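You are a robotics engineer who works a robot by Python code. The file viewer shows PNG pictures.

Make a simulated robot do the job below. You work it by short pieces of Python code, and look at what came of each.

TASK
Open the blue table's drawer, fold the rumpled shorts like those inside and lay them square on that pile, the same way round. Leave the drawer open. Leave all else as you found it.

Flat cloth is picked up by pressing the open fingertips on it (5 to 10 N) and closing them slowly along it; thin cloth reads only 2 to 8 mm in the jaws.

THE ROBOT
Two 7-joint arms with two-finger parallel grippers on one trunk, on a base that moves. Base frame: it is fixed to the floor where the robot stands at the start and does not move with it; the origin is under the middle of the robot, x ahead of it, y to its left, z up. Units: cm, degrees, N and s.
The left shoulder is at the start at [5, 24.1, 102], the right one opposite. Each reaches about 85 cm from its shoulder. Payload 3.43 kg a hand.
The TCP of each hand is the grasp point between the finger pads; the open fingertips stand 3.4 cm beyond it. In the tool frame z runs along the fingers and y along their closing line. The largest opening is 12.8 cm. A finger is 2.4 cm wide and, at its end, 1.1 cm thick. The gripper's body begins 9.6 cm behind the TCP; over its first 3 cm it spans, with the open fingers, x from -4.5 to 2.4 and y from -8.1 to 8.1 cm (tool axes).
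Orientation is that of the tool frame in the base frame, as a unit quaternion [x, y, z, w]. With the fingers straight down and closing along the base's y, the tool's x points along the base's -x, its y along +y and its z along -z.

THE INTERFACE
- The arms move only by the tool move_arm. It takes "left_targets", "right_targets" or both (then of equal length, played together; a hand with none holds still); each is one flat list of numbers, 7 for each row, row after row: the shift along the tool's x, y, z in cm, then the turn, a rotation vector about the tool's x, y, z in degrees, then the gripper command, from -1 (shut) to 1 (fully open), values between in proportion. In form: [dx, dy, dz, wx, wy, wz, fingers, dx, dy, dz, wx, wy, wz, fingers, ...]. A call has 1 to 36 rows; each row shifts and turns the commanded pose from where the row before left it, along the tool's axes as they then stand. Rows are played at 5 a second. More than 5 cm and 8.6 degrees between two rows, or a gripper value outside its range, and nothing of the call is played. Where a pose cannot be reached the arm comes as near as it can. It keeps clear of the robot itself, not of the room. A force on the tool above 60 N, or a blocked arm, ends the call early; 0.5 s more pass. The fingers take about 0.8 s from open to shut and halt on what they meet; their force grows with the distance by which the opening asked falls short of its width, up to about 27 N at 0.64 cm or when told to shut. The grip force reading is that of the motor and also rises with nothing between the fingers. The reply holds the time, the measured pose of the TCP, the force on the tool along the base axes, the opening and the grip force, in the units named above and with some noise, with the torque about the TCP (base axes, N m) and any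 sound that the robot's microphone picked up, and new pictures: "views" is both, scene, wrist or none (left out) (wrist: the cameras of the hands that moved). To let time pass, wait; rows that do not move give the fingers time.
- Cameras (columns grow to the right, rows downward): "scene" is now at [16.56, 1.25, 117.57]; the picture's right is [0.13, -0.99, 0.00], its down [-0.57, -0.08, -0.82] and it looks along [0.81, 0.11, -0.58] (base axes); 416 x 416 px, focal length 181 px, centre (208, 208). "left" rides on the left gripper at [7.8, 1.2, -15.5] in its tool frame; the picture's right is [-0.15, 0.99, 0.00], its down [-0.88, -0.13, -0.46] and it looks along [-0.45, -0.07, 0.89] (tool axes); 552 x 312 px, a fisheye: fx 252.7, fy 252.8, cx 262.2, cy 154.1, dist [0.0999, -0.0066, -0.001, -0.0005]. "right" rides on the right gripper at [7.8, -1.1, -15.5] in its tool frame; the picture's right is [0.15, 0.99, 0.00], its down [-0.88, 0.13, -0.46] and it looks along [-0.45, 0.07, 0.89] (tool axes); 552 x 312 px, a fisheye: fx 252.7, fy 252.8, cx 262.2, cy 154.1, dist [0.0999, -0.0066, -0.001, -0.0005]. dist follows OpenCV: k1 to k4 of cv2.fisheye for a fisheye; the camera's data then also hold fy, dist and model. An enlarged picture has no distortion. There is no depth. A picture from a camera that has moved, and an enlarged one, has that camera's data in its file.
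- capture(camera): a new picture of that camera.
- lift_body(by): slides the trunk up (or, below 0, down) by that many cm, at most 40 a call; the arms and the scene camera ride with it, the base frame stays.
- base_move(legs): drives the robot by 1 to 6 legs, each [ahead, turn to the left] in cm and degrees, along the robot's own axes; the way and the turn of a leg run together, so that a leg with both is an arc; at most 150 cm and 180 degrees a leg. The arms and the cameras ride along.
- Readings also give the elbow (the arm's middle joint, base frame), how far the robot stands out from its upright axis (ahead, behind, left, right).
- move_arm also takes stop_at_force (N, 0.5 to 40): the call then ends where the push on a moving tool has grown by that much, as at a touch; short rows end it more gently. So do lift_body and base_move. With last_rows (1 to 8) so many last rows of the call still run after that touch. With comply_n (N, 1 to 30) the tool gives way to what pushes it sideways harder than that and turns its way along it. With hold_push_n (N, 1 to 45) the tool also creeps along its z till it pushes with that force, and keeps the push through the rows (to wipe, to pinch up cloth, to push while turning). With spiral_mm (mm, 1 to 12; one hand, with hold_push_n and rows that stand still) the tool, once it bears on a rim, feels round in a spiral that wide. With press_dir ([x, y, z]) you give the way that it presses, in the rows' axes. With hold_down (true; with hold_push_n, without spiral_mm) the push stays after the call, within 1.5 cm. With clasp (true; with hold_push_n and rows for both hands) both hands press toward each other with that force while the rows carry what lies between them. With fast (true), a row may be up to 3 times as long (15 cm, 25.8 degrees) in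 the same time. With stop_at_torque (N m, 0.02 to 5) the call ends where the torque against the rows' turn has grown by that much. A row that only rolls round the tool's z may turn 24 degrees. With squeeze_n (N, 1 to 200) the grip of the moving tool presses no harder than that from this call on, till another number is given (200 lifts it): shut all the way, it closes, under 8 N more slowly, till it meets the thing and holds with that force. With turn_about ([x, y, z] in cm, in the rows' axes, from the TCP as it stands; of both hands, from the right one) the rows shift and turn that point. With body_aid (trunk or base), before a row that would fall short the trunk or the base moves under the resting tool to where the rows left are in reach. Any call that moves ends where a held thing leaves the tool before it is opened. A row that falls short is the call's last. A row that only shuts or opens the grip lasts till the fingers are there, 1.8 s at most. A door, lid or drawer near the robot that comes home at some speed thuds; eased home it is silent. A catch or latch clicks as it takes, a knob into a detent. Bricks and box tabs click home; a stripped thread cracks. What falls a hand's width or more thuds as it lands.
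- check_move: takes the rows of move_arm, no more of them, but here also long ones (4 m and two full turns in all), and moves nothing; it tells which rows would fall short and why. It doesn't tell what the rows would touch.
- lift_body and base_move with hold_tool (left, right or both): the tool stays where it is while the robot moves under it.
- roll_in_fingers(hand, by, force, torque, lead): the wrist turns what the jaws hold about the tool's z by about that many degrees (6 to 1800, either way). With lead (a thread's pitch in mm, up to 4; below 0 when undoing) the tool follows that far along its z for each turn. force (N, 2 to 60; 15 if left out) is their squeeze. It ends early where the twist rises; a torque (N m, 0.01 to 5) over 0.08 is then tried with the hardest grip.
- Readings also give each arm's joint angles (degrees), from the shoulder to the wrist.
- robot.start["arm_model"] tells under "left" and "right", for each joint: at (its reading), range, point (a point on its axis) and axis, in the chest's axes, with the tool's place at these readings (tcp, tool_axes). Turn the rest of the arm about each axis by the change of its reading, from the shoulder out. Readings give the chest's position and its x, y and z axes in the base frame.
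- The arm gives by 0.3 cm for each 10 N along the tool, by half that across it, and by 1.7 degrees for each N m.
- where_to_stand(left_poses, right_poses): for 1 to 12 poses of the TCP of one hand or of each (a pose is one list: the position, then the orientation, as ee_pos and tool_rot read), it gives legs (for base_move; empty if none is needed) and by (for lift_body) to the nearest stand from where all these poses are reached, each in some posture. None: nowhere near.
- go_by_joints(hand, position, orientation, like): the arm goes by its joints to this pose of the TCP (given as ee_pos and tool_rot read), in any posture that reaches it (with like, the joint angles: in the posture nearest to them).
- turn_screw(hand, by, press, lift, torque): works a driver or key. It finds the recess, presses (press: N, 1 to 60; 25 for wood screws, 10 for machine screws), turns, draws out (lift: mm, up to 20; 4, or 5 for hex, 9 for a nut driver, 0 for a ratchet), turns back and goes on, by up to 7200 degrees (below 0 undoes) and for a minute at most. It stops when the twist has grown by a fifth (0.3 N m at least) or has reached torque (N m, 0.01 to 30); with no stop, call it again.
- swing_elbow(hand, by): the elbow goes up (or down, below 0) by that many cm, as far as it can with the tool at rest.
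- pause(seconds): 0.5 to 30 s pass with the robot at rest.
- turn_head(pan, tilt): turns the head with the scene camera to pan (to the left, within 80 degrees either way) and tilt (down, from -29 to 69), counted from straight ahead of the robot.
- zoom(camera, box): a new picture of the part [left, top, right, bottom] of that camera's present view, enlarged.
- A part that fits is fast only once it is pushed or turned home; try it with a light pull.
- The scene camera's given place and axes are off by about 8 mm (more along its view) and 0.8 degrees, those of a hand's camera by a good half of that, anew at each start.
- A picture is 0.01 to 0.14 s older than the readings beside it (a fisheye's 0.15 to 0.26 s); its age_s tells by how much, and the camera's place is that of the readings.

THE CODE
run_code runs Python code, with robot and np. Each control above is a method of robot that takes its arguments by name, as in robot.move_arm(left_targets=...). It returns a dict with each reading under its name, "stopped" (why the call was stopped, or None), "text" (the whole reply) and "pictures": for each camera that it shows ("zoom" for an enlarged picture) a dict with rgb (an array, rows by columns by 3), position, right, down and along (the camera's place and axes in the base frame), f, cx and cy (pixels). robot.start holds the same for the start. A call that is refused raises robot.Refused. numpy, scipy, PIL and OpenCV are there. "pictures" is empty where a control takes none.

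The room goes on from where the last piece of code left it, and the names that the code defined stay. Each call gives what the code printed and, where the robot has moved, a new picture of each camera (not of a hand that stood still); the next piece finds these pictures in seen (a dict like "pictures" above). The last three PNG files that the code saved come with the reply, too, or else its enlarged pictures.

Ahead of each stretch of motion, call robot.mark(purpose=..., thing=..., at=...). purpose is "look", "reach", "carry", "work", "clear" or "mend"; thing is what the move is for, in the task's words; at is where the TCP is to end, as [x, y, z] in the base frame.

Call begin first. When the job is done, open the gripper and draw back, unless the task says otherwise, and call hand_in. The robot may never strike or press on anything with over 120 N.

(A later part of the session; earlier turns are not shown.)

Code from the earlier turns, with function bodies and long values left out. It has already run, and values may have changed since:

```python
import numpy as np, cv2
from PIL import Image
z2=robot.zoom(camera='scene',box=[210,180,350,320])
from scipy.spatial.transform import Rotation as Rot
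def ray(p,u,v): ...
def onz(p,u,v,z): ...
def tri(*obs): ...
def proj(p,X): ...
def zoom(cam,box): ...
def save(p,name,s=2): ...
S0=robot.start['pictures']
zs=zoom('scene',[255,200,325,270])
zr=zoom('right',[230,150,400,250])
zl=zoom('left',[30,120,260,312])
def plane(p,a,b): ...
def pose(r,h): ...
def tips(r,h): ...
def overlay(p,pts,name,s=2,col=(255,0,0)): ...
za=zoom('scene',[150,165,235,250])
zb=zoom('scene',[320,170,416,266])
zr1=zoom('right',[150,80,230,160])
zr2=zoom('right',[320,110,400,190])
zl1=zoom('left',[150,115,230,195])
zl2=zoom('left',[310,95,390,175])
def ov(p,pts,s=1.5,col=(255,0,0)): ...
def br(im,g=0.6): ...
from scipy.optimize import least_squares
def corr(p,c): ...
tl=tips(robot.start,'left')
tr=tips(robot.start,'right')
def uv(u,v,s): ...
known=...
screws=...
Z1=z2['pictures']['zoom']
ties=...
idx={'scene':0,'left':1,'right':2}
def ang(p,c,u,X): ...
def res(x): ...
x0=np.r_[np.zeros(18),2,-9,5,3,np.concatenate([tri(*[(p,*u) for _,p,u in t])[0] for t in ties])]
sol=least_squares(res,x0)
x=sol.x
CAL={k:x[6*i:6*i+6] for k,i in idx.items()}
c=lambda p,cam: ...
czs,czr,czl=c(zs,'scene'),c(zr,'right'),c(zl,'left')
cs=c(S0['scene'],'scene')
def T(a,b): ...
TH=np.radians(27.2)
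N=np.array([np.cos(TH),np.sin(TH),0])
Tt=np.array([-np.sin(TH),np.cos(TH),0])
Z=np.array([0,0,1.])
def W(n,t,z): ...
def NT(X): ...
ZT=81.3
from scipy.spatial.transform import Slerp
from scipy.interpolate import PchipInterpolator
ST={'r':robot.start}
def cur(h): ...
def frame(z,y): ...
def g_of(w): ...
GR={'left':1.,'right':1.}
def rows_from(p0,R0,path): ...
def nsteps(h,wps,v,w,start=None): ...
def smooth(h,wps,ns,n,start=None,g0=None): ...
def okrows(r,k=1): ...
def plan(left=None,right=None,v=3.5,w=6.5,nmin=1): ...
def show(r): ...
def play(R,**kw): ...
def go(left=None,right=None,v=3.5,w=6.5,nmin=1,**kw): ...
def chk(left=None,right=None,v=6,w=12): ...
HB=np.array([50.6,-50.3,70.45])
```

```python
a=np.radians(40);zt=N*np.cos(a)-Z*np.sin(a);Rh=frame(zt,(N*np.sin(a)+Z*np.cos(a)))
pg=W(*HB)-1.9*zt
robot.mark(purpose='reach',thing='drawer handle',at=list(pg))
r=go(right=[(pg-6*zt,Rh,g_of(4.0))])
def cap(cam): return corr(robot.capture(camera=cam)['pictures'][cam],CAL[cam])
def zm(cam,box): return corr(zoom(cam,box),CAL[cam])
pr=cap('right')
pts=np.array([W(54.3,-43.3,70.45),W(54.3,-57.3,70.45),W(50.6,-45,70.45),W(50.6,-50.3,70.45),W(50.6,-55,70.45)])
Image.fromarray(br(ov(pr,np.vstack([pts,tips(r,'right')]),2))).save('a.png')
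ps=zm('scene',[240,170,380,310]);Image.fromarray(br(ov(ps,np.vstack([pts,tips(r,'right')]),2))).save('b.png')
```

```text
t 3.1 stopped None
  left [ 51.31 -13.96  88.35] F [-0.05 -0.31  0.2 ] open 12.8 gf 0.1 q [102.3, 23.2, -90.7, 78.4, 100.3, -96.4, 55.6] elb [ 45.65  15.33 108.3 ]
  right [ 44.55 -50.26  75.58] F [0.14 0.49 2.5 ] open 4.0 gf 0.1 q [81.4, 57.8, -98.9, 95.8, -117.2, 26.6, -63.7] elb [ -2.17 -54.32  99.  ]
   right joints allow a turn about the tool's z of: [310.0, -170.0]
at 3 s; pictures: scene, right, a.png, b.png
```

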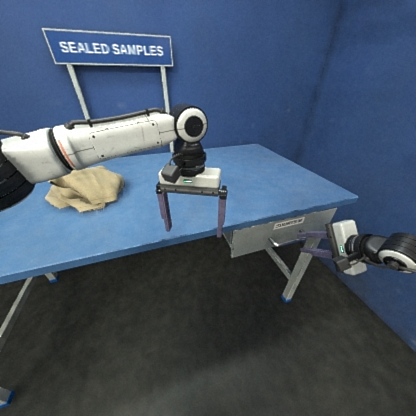

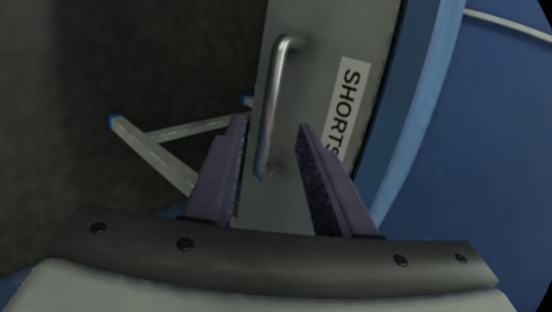

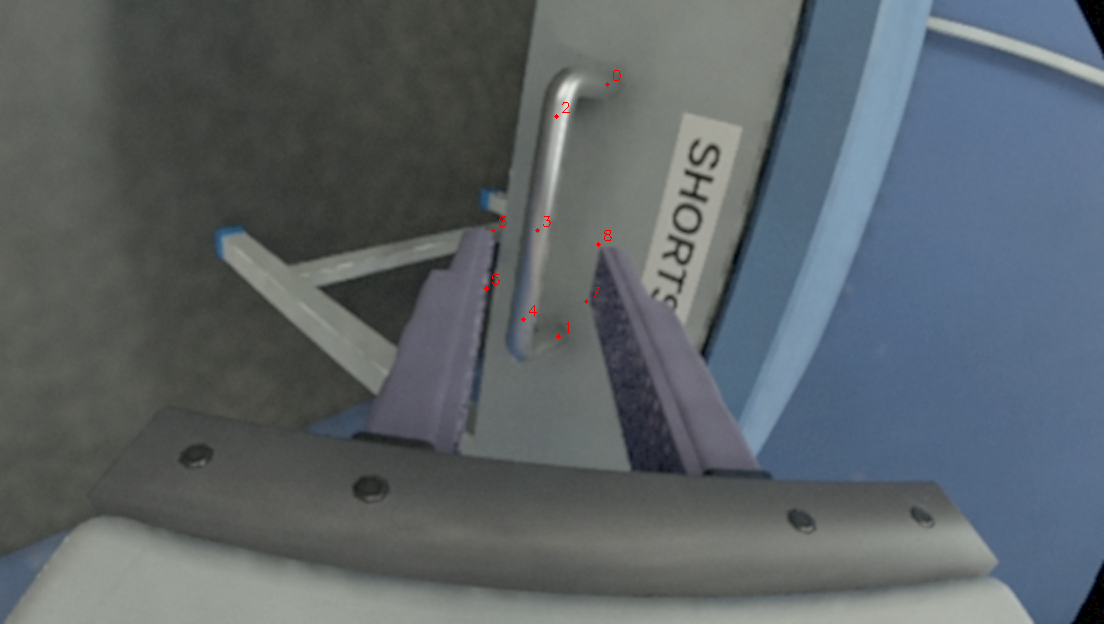

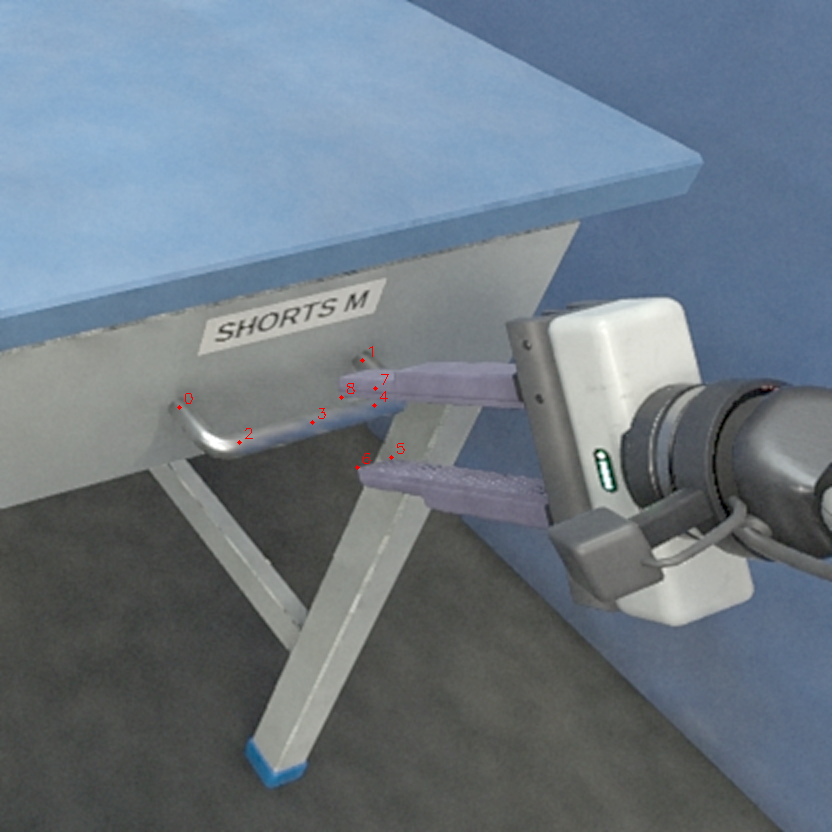

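```python
r=go(right=[(pg,Rh,g_of(3.4))],v=2)
r=robot.move_arm(right_targets=[0,0,0,0,0,0,-1]);GR['right']=-1;show(r)
if 0.6<r['right_opening']<1.8:
    p,R=cur('right')
    robot.mark(purpose='work',thing='drawer',at=list(p-30*N))
    r=go(right=[(p-18*N,R,-1)],v=1.6,comply_n=10)
```

```text
t 4.4 stopped None
  left [ 51.32 -13.96  88.36] F [ 0.04 -0.36  0.3 ] open 12.8 gf 0.1 q [102.4, 23.2, -90.7, 78.4, 100.3, -96.4, 55.6] elb [ 45.65  15.33 108.3 ]
  right [ 49.2  -50.27  71.59] F [0.81 0.26 1.2 ] open 3.4 gf 0.1 q [77.4, 47.6, -99.1, 82.3, -115.2, 22.1, -66.0] elb [  2.95 -52.9   96.9 ]
   right joints allow a turn about the tool's z of: [310.0, -180.0]
t 5.1 stopped None
  left [ 51.32 -13.96  88.35] F [-0.09 -0.4   0.3 ] open 12.8 gf 0.0 q [102.3, 23.2, -90.7, 78.3, 100.3, -96.4, 55.6] elb [ 45.65  15.33 108.3 ]
  right [ 49.16 -50.36  71.57] F [0.81 0.48 1.2 ] open 1.38 gf 26.6 q [77.5, 47.7, -99.2, 82.2, -115.0, 22.0, -66.5] elb [  2.86 -52.85  96.9 ]
   right joints allow a turn about the tool's z of: [310.0, -180.0]
t 7.9 stopped None
  left [ 51.39 -13.99  88.29] F [-0.19 -0.58  1.  ] open 12.8 gf 0.0 q [102.3, 23.2, -90.7, 78.3, 100.3, -96.4, 55.6] elb [ 45.65  15.33 108.3 ]
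  right [ 31.8  -50.32  71.58] F [15.43 -0.39  1.5 ] open 1.38 gf 27.1 q [67.0, 78.7, -94.8, 113.7, -133.5, 19.0, -56.8] elb [-13.79 -53.74  98.8 ]
   right joints allow a turn about the tool's z of: [240.0, -150.0]
at 8 s; pictures: scene, right
```

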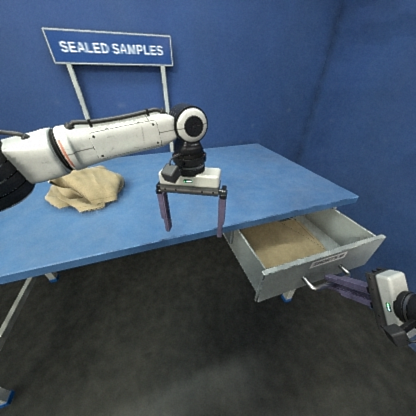

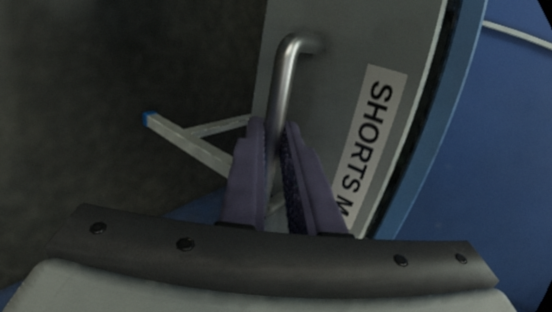

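```python
p,R=cur('right')
k=chk(right=[(p-22*N,R,-1)],v=2)
if 'every row' in k['text']:
    r=go(right=[(p-22*N,R,-1)],v=1.5,stop_at_force=12)
```

```text
12 every row is in reach
t 17.1 stopped None
  left [ 51.38 -14.02  88.28] F [-0.64 -1.25  0.8 ] open 12.8 gf 0.1 q [102.5, 23.2, -90.6, 78.2, 100.4, -96.5, 55.6] elb [ 45.65  15.33 108.2 ]
  right [  9.88 -50.3   71.63] F [17.82 -2.3  -1.7 ] open 1.38 gf 26.3 q [32.5, 114.9, -88.4, 127.2, -125.0, -15.3, -76.5] elb [-25.16 -46.77 111.4 ]
   right joints allow a turn about the tool's z of: [260.0, -130.0]
at 17 s; pictures: scene, right
```

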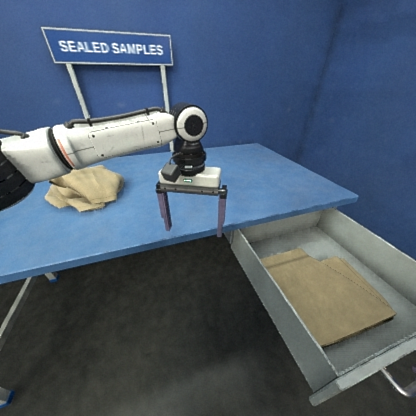

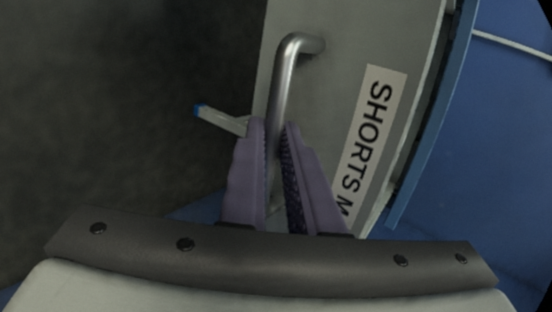

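```python
pa=zm('scene',[245,215,405,375]);save(br(pa['rgb'],0.7),'a.png',2.5)
pb=zm('scene',[255,235,345,325]);save(br(pb['rgb'],0.7),'b.png',2.5)
pc=zm('scene',[310,265,400,355]);save(br(pc['rgb'],0.7),'c.png',2.5)
print(ST['r']['text'])
```

```text
time_s: 17.1
left_ee_pos: [52.11, 11.02, 88.28]
left_tool_rot: [0.0, 1.0, 0.0, -0.001]
left_ft_force: [0.0, -1.4, 0.8]
left_wrist_torque: [0.32, 0.03, -0.02]
left_opening: 12.8
left_finger_force: 0.1
left_joint angles: [102.5, 23.2, -90.6, 78.2, 100.4, -96.5, 55.6]
left_elbow: [33.6, 34.5, 108.2]
right_ee_pos: [31.78, -40.22, 71.63]
right_tool_rot: [0.47, 0.773, 0.364, 0.22]
right_ft_force: [16.9, 6.1, -1.7]
right_wrist_torque: [-0.41, 0.35, 0.03]
right_opening: 1.38
right_finger_force: 26.3
right_joint angles: [32.5, 114.9, -88.4, 127.2, -125.0, -15.3, -76.5]
right_elbow: [-1.0, -53.1, 111.4]
right joints allow a turn about the tool's z of: [260.0, -130.0]
trunk travel left (down, up): [-19.1, 21.0]
robot x, y, heading: [-0.16, -0.18, -0.4]
stands out: [57.0, 28.0, 41.0, 58.0]
chest position: [0.11, -0.02, 101.89]
chest axes: [[1.0, 0.0001, -0.0015], [-0.0001, 1.0, 0.0003], [0.0015, -0.0003, 1.0]]
head pan, tilt: [7.5, 35.4]
at 17 s; pictures: a.png, b.png, c.png
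```

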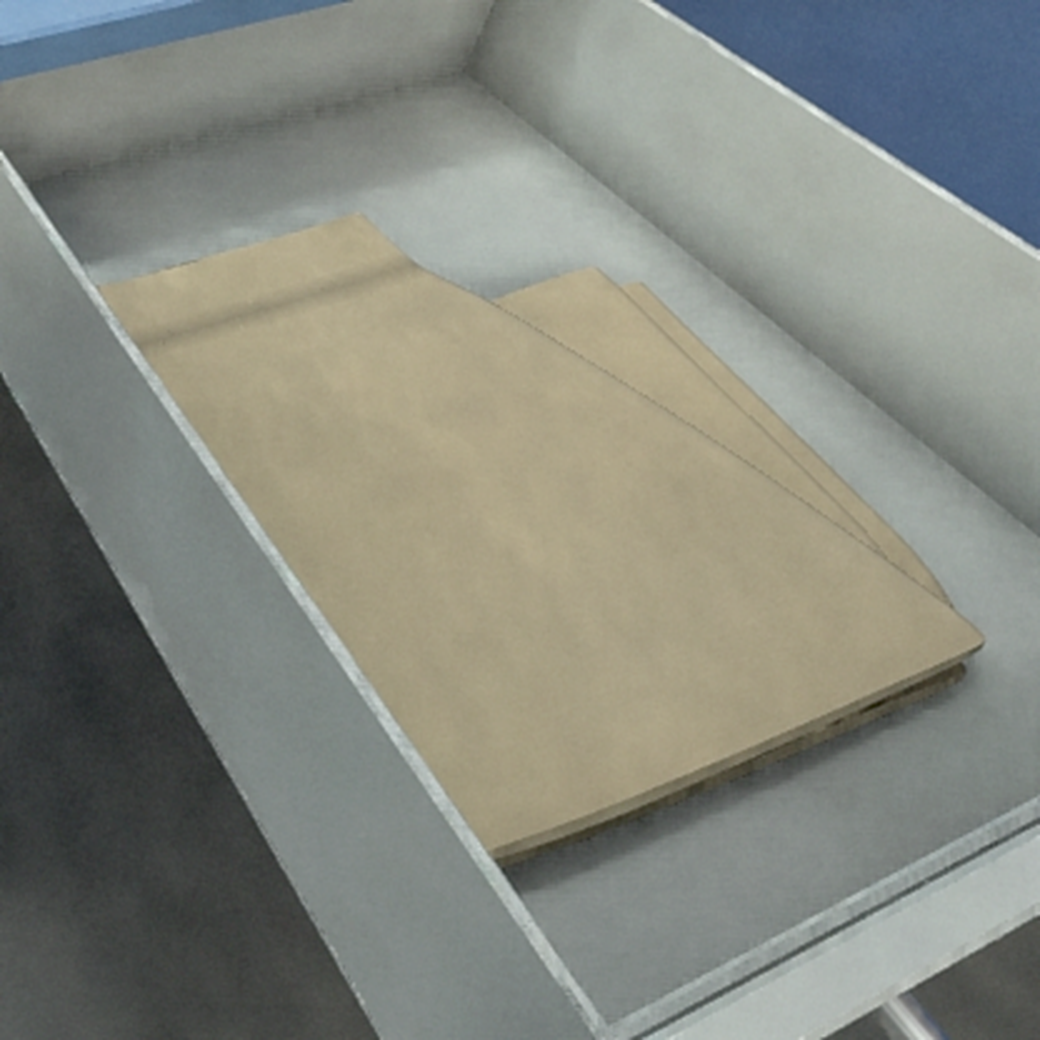

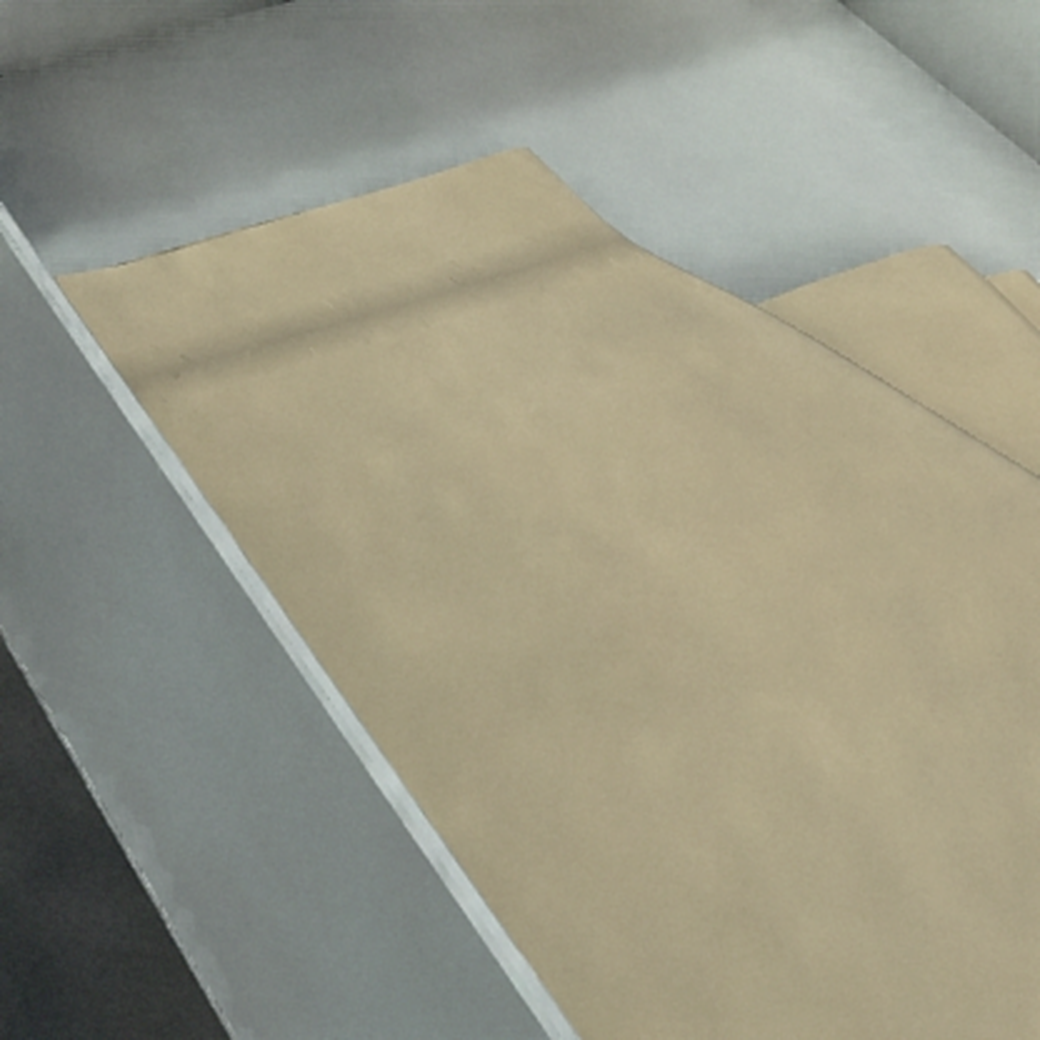

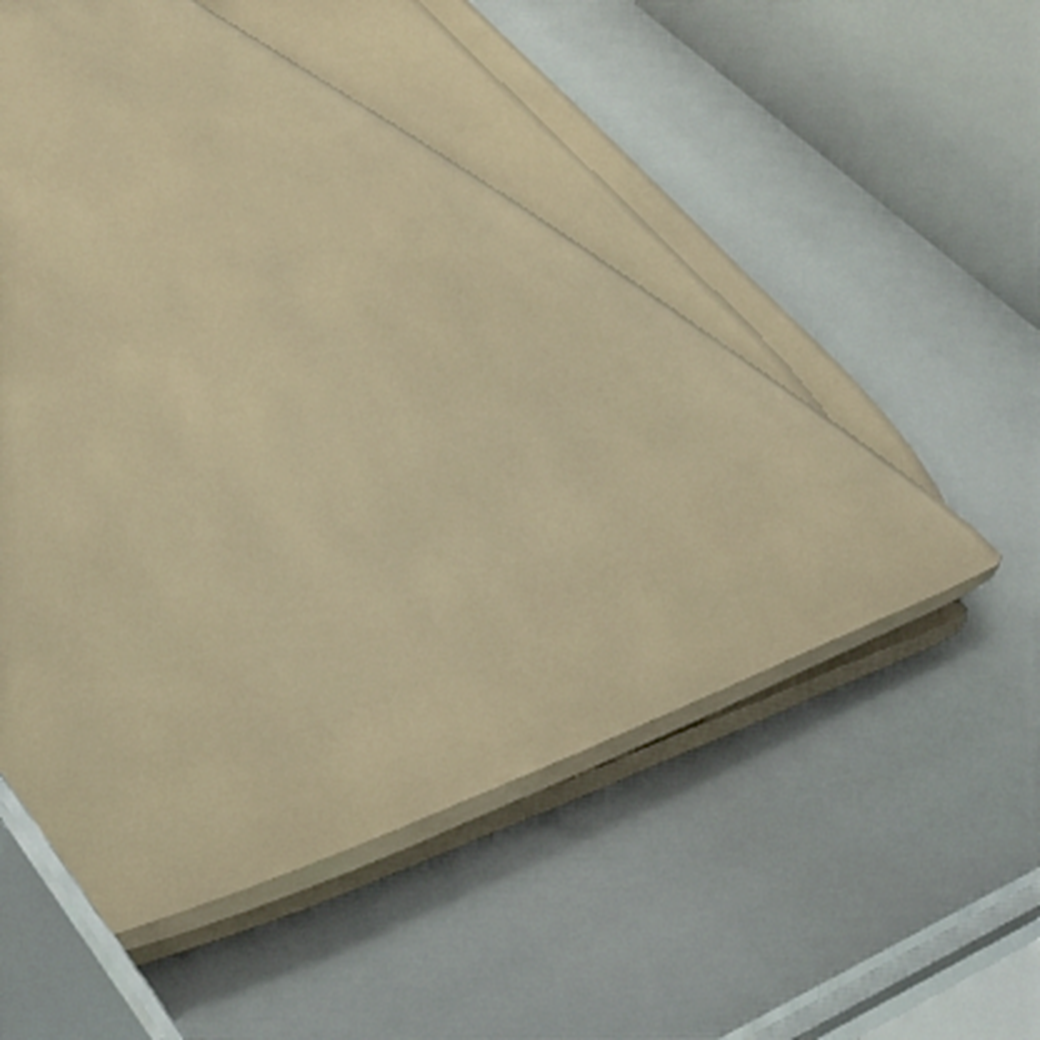

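```python
def ortho(p,z,n0,n1,t0,t1,s=12,grid=5,g=0.75):
    nn=np.arange(n1,n0,-1/s);tt=np.arange(t1,t0,-1/s)
    A,B=np.meshgrid(nn,tt,indexing='ij');X=A[...,None]*N+B[...,None]*Tt+z*Z
    u=proj(p,X.reshape(-1,3)).reshape(*A.shape,2).astype(np.float32)
    im=br(cv2.remap(p['rgb'],u[...,0],u[...,1],cv2.INTER_CUBIC),g)
    if grid:
        for n in np.arange(np.ceil(n0/grid)*grid,n1,grid):
            y=int((n1-n)*s);cv2.putText(im,'%d'%n,(0,y+4),0,0.45,(255,255,0),1)
            for t in np.arange(np.ceil(t0/grid)*grid,t1,grid): cv2.drawMarker(im,(int((t1-t)*s),y),(255,0,0),cv2.MARKER_CROSS,5,1)
        for t in np.arange(np.ceil(t0/grid)*grid,t1,grid): cv2.putText(im,'%d'%t,(int((t1-t)*s)-10,12),0,0.45,(255,255,0),1)
    return im
def put(im,name): Image.fromarray(im).save(name)
PILE_S=[pa,pb,pc]
put(ortho(pa,67.5,10,62,-76,-24,18),'a.png')
p,R=cur('right')
Rdown=frame(-Z,Tt)
Rlook=frame(-Z,[0,1,0])
wp=[(p,R,g_of(3.6)),]
w2=[(p-3.5*zt,R,g_of(4)),(W(9,-50,86),Slerp([0,1],Rot.concatenate([R,Rdown]))(0.3),g_of(8)),(W(27,-50,94),Rdown,1)]
chk(right=w2)
```

```text
10 right hand would fall short: row 4, 5, 6, 7, 8, 9, 10 (row 4: joint 2, 5 at its end (1 is at the shoulder); short by 1.4 cm and 5.0 degrees; another posture of the arm reaches the last pose; with body_aid the robot looks for a place from which the rows are in reach)
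at 17 s; pictures: scene, a.png
```

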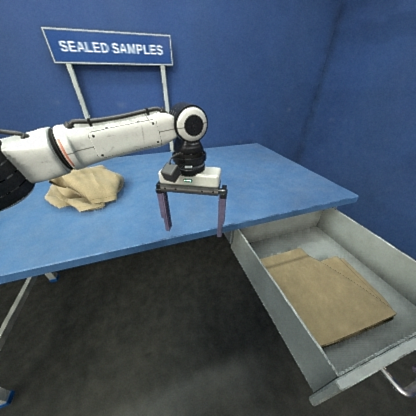

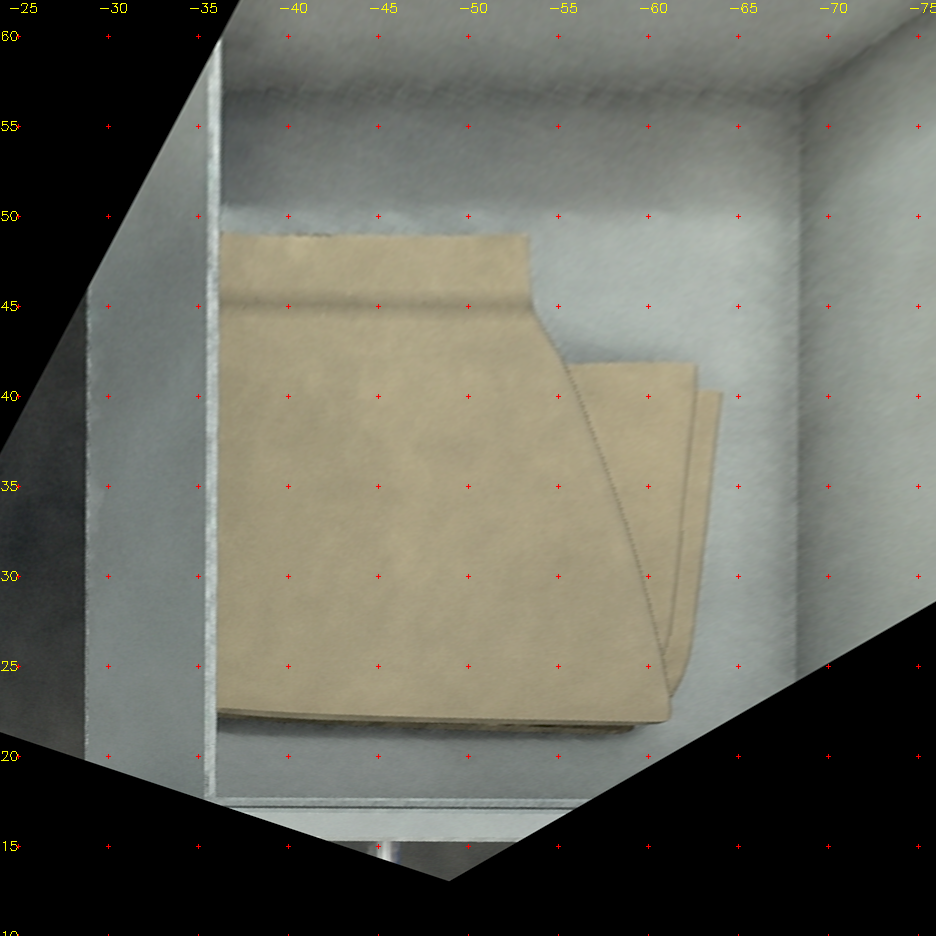

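```python
def sl(A,B,s): return Slerp([0,1],Rot.concatenate([A,B]))(s)
for nm,w2 in dict(
 a=[(p-3*zt,R,g_of(4)),(W(9,-51,84),R,g_of(8)),(W(24,-51,88),R,1),(W(34,-50,92),Rdown,1)],
 b=[(p-3*zt,R,g_of(4)),(W(9,-54,84),R,g_of(8)),(W(24,-54,88),sl(R,Rdown,.3),1),(W(34,-50,92),Rdown,1)],
 c=[(p-3*zt,R,g_of(4)),(W(9,-50,84),R,g_of(8)),(W(30,-48,88),R,1),(W(38,-46,92),Rdown,1)],
 d=[(p-3*zt,R,g_of(4)),(W(9,-50,84),R,g_of(8)),(W(30,-48,88),R,1)],
 ).items():
    print(nm);chk(right=w2,v=3,w=6)
```

```text
a
28 right hand would fall short: row 16, 17, 18, 19, 20, 21, 22, 23, 24 (row 16: joint 2, 5 at its end (1 is at the shoulder); short by 1.1 cm and 7.0 degrees; another posture of the arm reaches the last pose; with body_aid the robot looks for a place from which the rows are in reach)
b
23 right hand would fall short: row 12, 13, 14, 15, 16, 17, 18, 19, 20, 21, 22, 23 (row 12: joint 2, 5 at its end (1 is at the shoulder); short by 0.9 cm and 4.0 degrees; another posture of the arm reaches the last pose; with body_aid the robot looks for a place from which the rows are in reach)
c
30 every row is in reach
d
13 every row is in reach
at 17 s; pictures: scene
```

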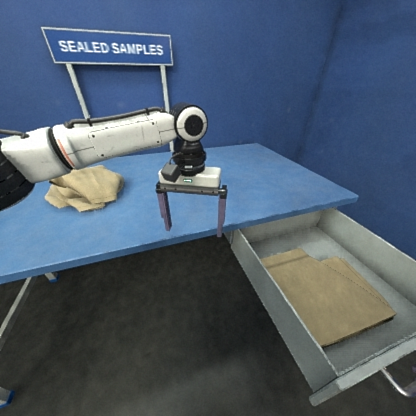

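```python
robot.mark(purpose='clear',thing='drawer handle',at=list(W(38,-46,93)))
r=robot.move_arm(right_targets=[0,0,0,0,0,0,g_of(3.6)]);GR['right']=g_of(3.6);show(r)
p,R=cur('right')
r=go(right=[(p-3*zt,R,g_of(4)),(W(9,-50,84),R,g_of(8)),(W(30,-48,88),R,1),(W(38,-46,93),Rdown,1)],v=3.5,w=7)
pr1=cap('right');pr1z=zm('right',[130,10,400,280])
put(ortho(pr1,67.5,10,62,-76,-24,18),'a.png');save(br(pr1z['rgb'],.7),'b.png',2)
```

```text
t 18.5 stopped None
  left [ 51.33 -13.95  88.33] F [-0.81 -0.71  1.1 ] open 12.8 gf 0.0 q [102.5, 23.2, -90.6, 78.3, 100.4, -96.5, 55.6] elb [ 45.65  15.33 108.2 ]
  right [  9.9  -50.3   71.62] F [2.74 0.73 1.3 ] open 3.58 gf 0.0 q [32.4, 114.7, -88.2, 127.1, -125.0, -15.2, -76.5] elb [-25.07 -46.82 111.3 ]
   right joints allow a turn about the tool's z of: [260.0, -130.0]
t 24.7 stopped None
  left [ 51.31 -13.97  88.35] F [ 0.92 -1.71 -0.4 ] open 12.8 gf 0.0 q [102.5, 23.2, -90.6, 78.3, 100.4, -96.5, 55.6] elb [ 45.65  15.33 108.2 ]
  right [ 37.48 -46.26  93.06] F [ 0.23  0.89 -1.  ] open 12.68 gf 0.0 q [-61.7, 146.5, 69.5, 71.9, -66.5, 93.7, -171.6] elb [  7.66 -48.57 114.  ]
   right joints allow a turn about the tool's z of: [340.0, 0.0]
at 25 s; pictures: scene, right, a.png, b.png
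```

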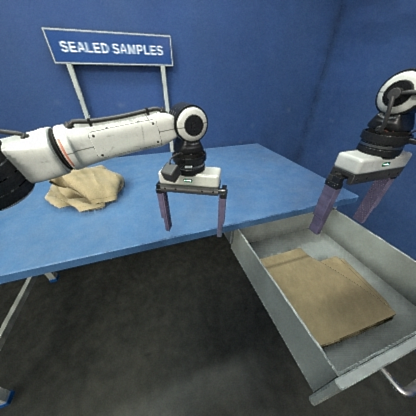

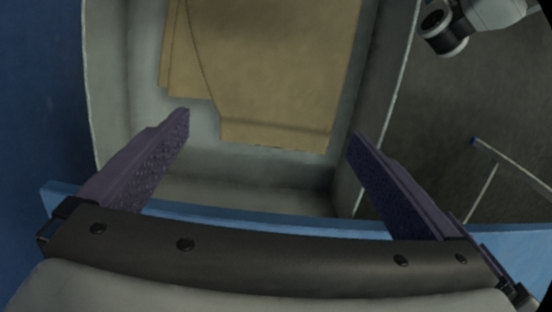

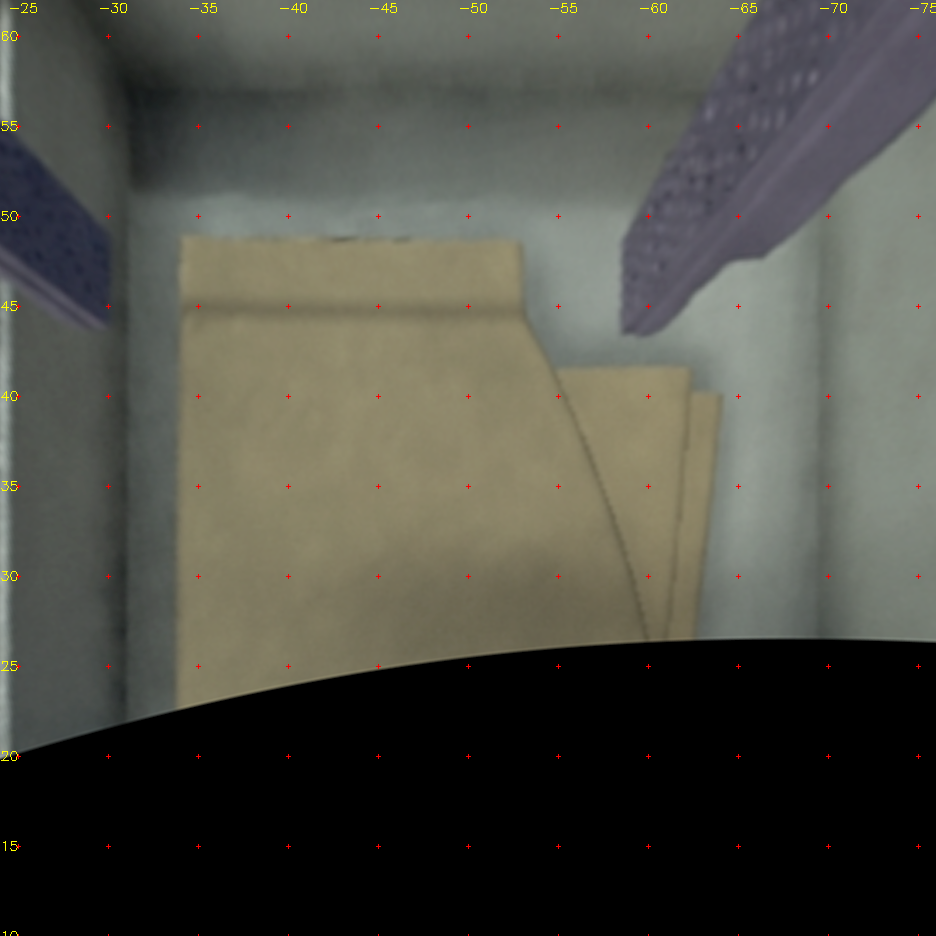

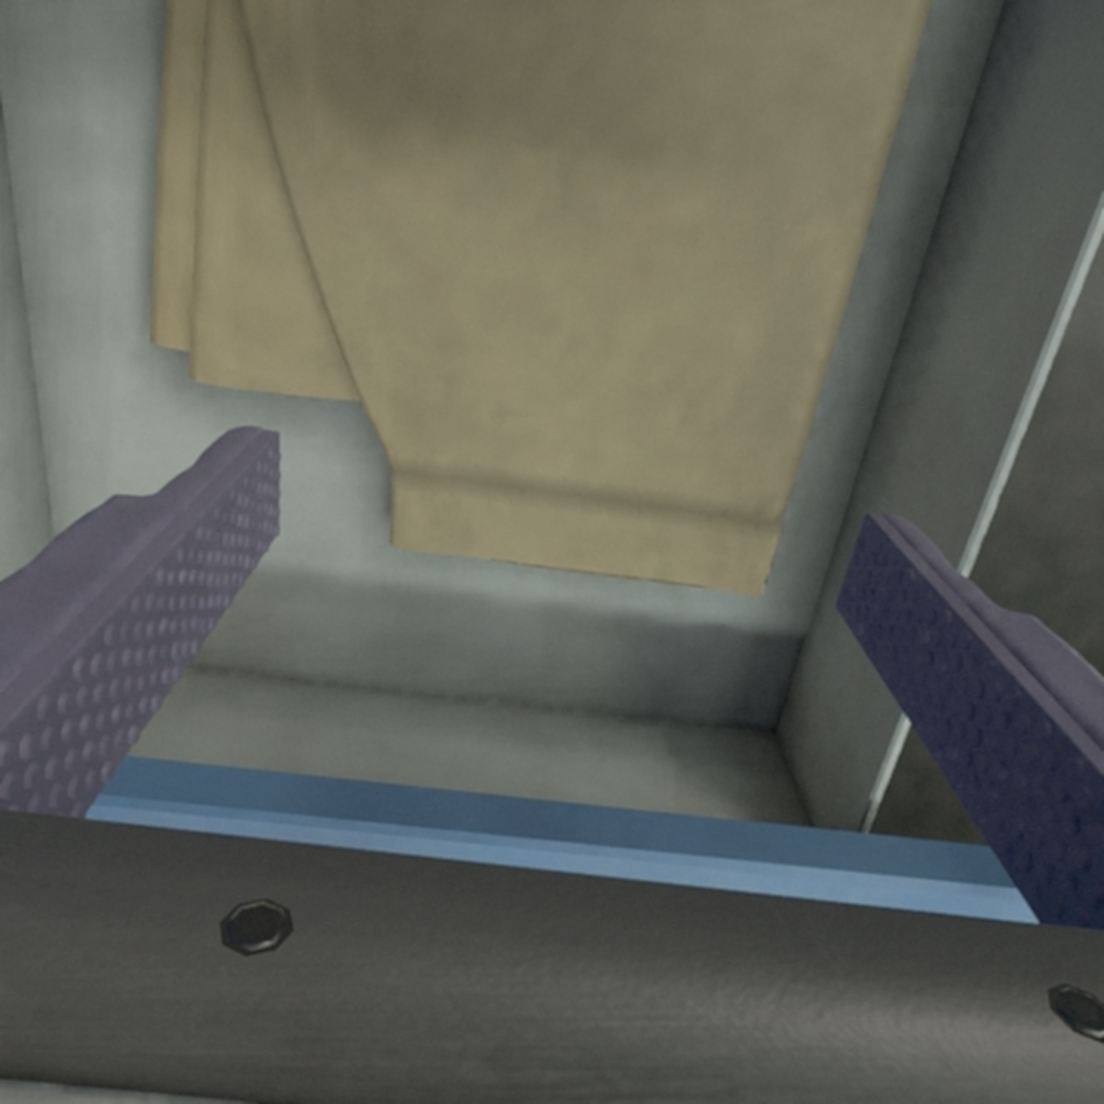

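```python
def onp(p,n,t,z): return proj(p,W(n,t,z))[0]
for nm,a,b in [('waist outer',(49.0,-53.3),(48.65,-52.9)),('hem outer',(41.85,-62.6),(41.6,-62.3)),('hem low',(40.2,-64.15),(40.15,-64.1))]:
    X,e=tri((pa,*onp(pa,*a,67.5)),(pr1,*onp(pr1,*b,67.5)));print(nm,NT(X),e)
zz=zm('right',[380,0,552,172]);save(br(zz['rgb']),'a.png',1.5)
print('wheel',NT(onz(pr1,445,40,8)),onz(pr1,445,40,8), onz(pr1,530,10,15))
AM=robot.start['arm_model']
def fk(h,q,full=False):
    m=AM[h];R=np.eye(3);t=np.zeros(3);pts=[];ax=[]
    for i in range(7):
        a=np.array(m['axis'][i]);p=np.array(m['point'][i]);pts.append(R@p+t);ax.append(R@a)
        Ri=Rot.from_rotvec(a/np.linalg.norm(a)*np.radians(q[i]-m['at'][i])).as_matrix()
        t=R@(p-Ri@p)+t;R=R@Ri
    P=R@np.array(m['tcp'])+t;Q=R@np.array(m['tool_axes']).T
    return (P,Q,np.array(pts),np.array(ax)) if full else (P,Q)
def chest(r=None):
    r=r or ST['r'];return np.array(r['chest position']),np.array(r['chest axes']).T
def ik(h,P,R,q0,ch=None,wq=0.002):
    c0,C=ch or chest();Pl=C.T@(P-c0);Rl=C.T@R.as_matrix();rg=np.array(AM[h]['range'])
    def f(q):
        p,Q=fk(h,q);return np.r_[p-Pl,np.degrees(Rot.from_matrix(Q@Rl.T).as_rotvec())*.3,wq*(q-q0)]
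    s=least_squares(f,np.clip(q0,rg[:,0]+.1,rg[:,1]-.1),bounds=(rg[:,0],rg[:,1]));return s.x,np.linalg.norm(s.fun[:6])
c0,C=chest();P,Q=fk('right',ST['r']['right_joint angles']);print(C@P+c0,ST['r']['right_ee_pos'])
P,Q,pts,ax=fk('left',AM['left']['at'],True);print(np.linalg.norm(pts[3]-pts[1]),np.linalg.norm(pts[5]-pts[3]))
for q in [[102.4,23.2,-90.7,78.3,100.4,-96.4,55.6],[102.4,23.2,-90.7,78.3,-79.6,96.4,-124.4]]:
    print(fk('right',q),fk('left',q))
```

```text
waist outer [ 48.54 -52.82  68.  ] [0.11, 0.11]
hem outer [ 41.56 -62.13  67.92] [0.07, 0.07]
hem low [ 40.15 -64.06  67.57] [0.02, 0.02]
wheel [16.84 28.07  8.  ] [ 2.15 32.66  8.  ] [-40.35  55.42  15.  ]
[ 54.51 -24.04  93.1 ] [54.48, -24.01, 93.06]
31.06271076387249 30.069408042061617
(array([ 52.01, -11.03, -13.64]), array([[-1., -0., -0.],
       [-0.,  1.,  0.],
       [ 0.,  0., -1.]])) (array([ 52.03,  11.03, -13.64]), array([[-1.,  0., -0.],
       [ 0.,  1., -0.],
       [ 0., -0., -1.]]))
(array([ 52.03, -11.02, -13.64]), array([[-1., -0., -0.],
       [-0.,  1.,  0.],
       [ 0.,  0., -1.]])) (array([ 52.02,  11.03, -13.65]), array([[-1.,  0., -0.],
       [ 0.,  1., -0.],
       [ 0., -0., -1.]]))
at 25 s; pictures: a.png
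```

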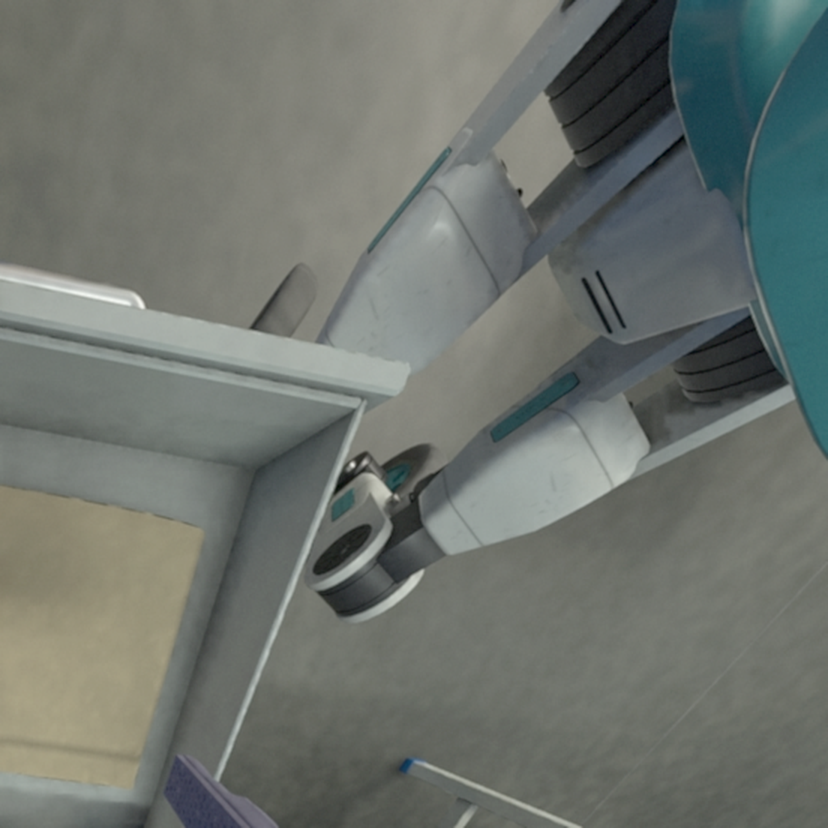

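```python
def sim(legs,x0):
    x,y,h=x0
    for a,t in legs:
        k=np.sinc(np.radians(t)/2/np.pi);x+=a*k*np.cos(np.radians(h+t/2));y+=a*k*np.sin(np.radians(h+t/2));h+=t
    return np.array([x,y,h])
x0=ST['r']['robot x, y, heading'];tg=W(32,16,0)
s=least_squares(lambda v:sim([[4,v[0]],[v[1],0],[6,v[2]]],x0)-[tg[0],tg[1],27.2],[55,25,-28]);legs=[[4,float(s.x[0])],[float(s.x[1]),0],[6,float(s.x[2])]];print(legs)
robot.mark(purpose='reach',thing='rumpled shorts',at=list(W(84,27,104)))
r=robot.lift_body(by=16);show(r)
r=robot.base_move(legs=legs);show(r);print(r['text'])
```

```text
[[4, 59.77770464255129], [26.839617323738004, 0], [6, -32.1777046425513]]
t 27.4 stopped None
  left [ 51.35 -13.94 104.29] F [ 0.75 -0.5   0.3 ] open 12.8 gf 0.1 q [102.2, 23.3, -90.5, 78.4, 100.2, -96.5, 55.6] elb [ 45.65  15.33 124.2 ]
  right [ 37.52 -46.28 109.03] F [0.36 0.26 0.7 ] open 12.68 gf 0.0 q [-62.2, 146.5, 70.1, 71.8, -66.9, 93.9, -171.5] elb [  7.74 -48.61 129.9 ]
t 33.8 stopped None
  left [ 83.17  29.48 104.35] F [ 0.4  -0.09  1.5 ] open 12.8 gf 0.0 q [102.3, 23.1, -90.4, 78.2, 100.2, -96.7, 55.6] elb [ 64.04  52.42 124.1 ]
  right [ 86.67  -5.43 109.06] F [0.1  0.63 0.9 ] open 12.68 gf 0.1 q [-62.0, 146.7, 69.9, 71.5, -66.7, 94.1, -171.7] elb [ 61.79 -21.75 129.9 ]
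time_s: 33.8
left_ee_pos: [60.5, 64.24, 104.35]
left_tool_rot: [-0.25, 0.968, 0.0, 0.0]
left_ft_force: [0.4, 0.1, 1.5]
left_wrist_torque: [0.02, 0.05, 0.0]
left_opening: 12.8
left_finger_force: 0.0
left_joint angles: [102.3, 23.1, -90.4, 78.2, 100.2, -96.7, 55.6]
left_elbow: [33.0, 75.9, 124.1]
right_ee_pos: [79.57, 34.79, 109.06]
right_tool_rot: [-0.466, 0.885, 0.0, -0.004]
right_ft_force: [-0.2, 0.6, 0.9]
right_wrist_torque: [-0.25, -0.06, -0.02]
right_opening: 12.68
right_finger_force: 0.1
right_joint angles: [-62.0, 146.7, 69.9, 71.5, -66.7, 94.1, -171.7]
right_elbow: [64.9, 8.9, 129.9]
trunk travel left (down, up): [-35.0, 5.1]
robot x, y, heading: [20.67, 29.48, 29.0]
stands out: [60.0, 28.0, 41.0, 47.0]
chest position: [20.25, 29.43, 117.91]
chest axes: [[0.8755, 0.4832, 0.0], [-0.4832, 0.8755, 0.0002], [0.0001, -0.0002, 1.0]]
head pan, tilt: [7.5, 35.4]
at 34 s; pictures: scene, right, left
```

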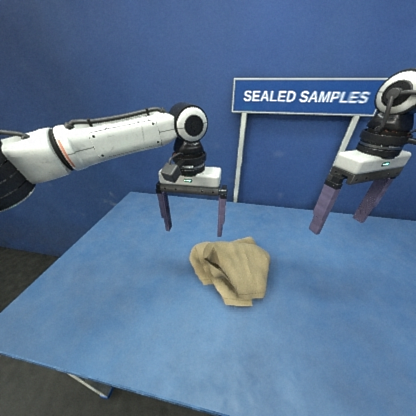

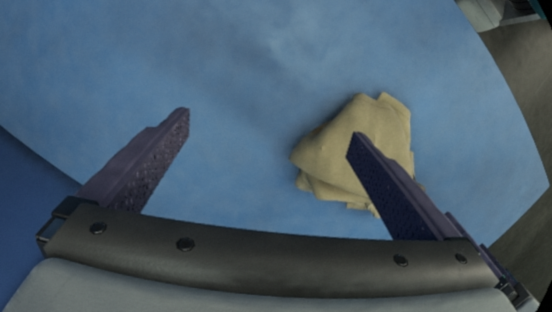

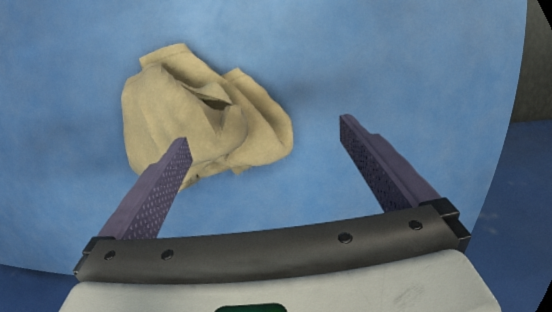

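```python
A1=zm('scene',[180,222,280,322]);A2=zm('left',[110,25,305,220]);A3=zm('right',[280,80,430,230])
save(br(A1['rgb'],.8),'a.png',2.5);save(br(A2['rgb'],.8),'b.png',2);save(br(A3['rgb'],.7),'c.png',2)
```

```text
at 34 s; pictures: a.png, b.png, c.png
```

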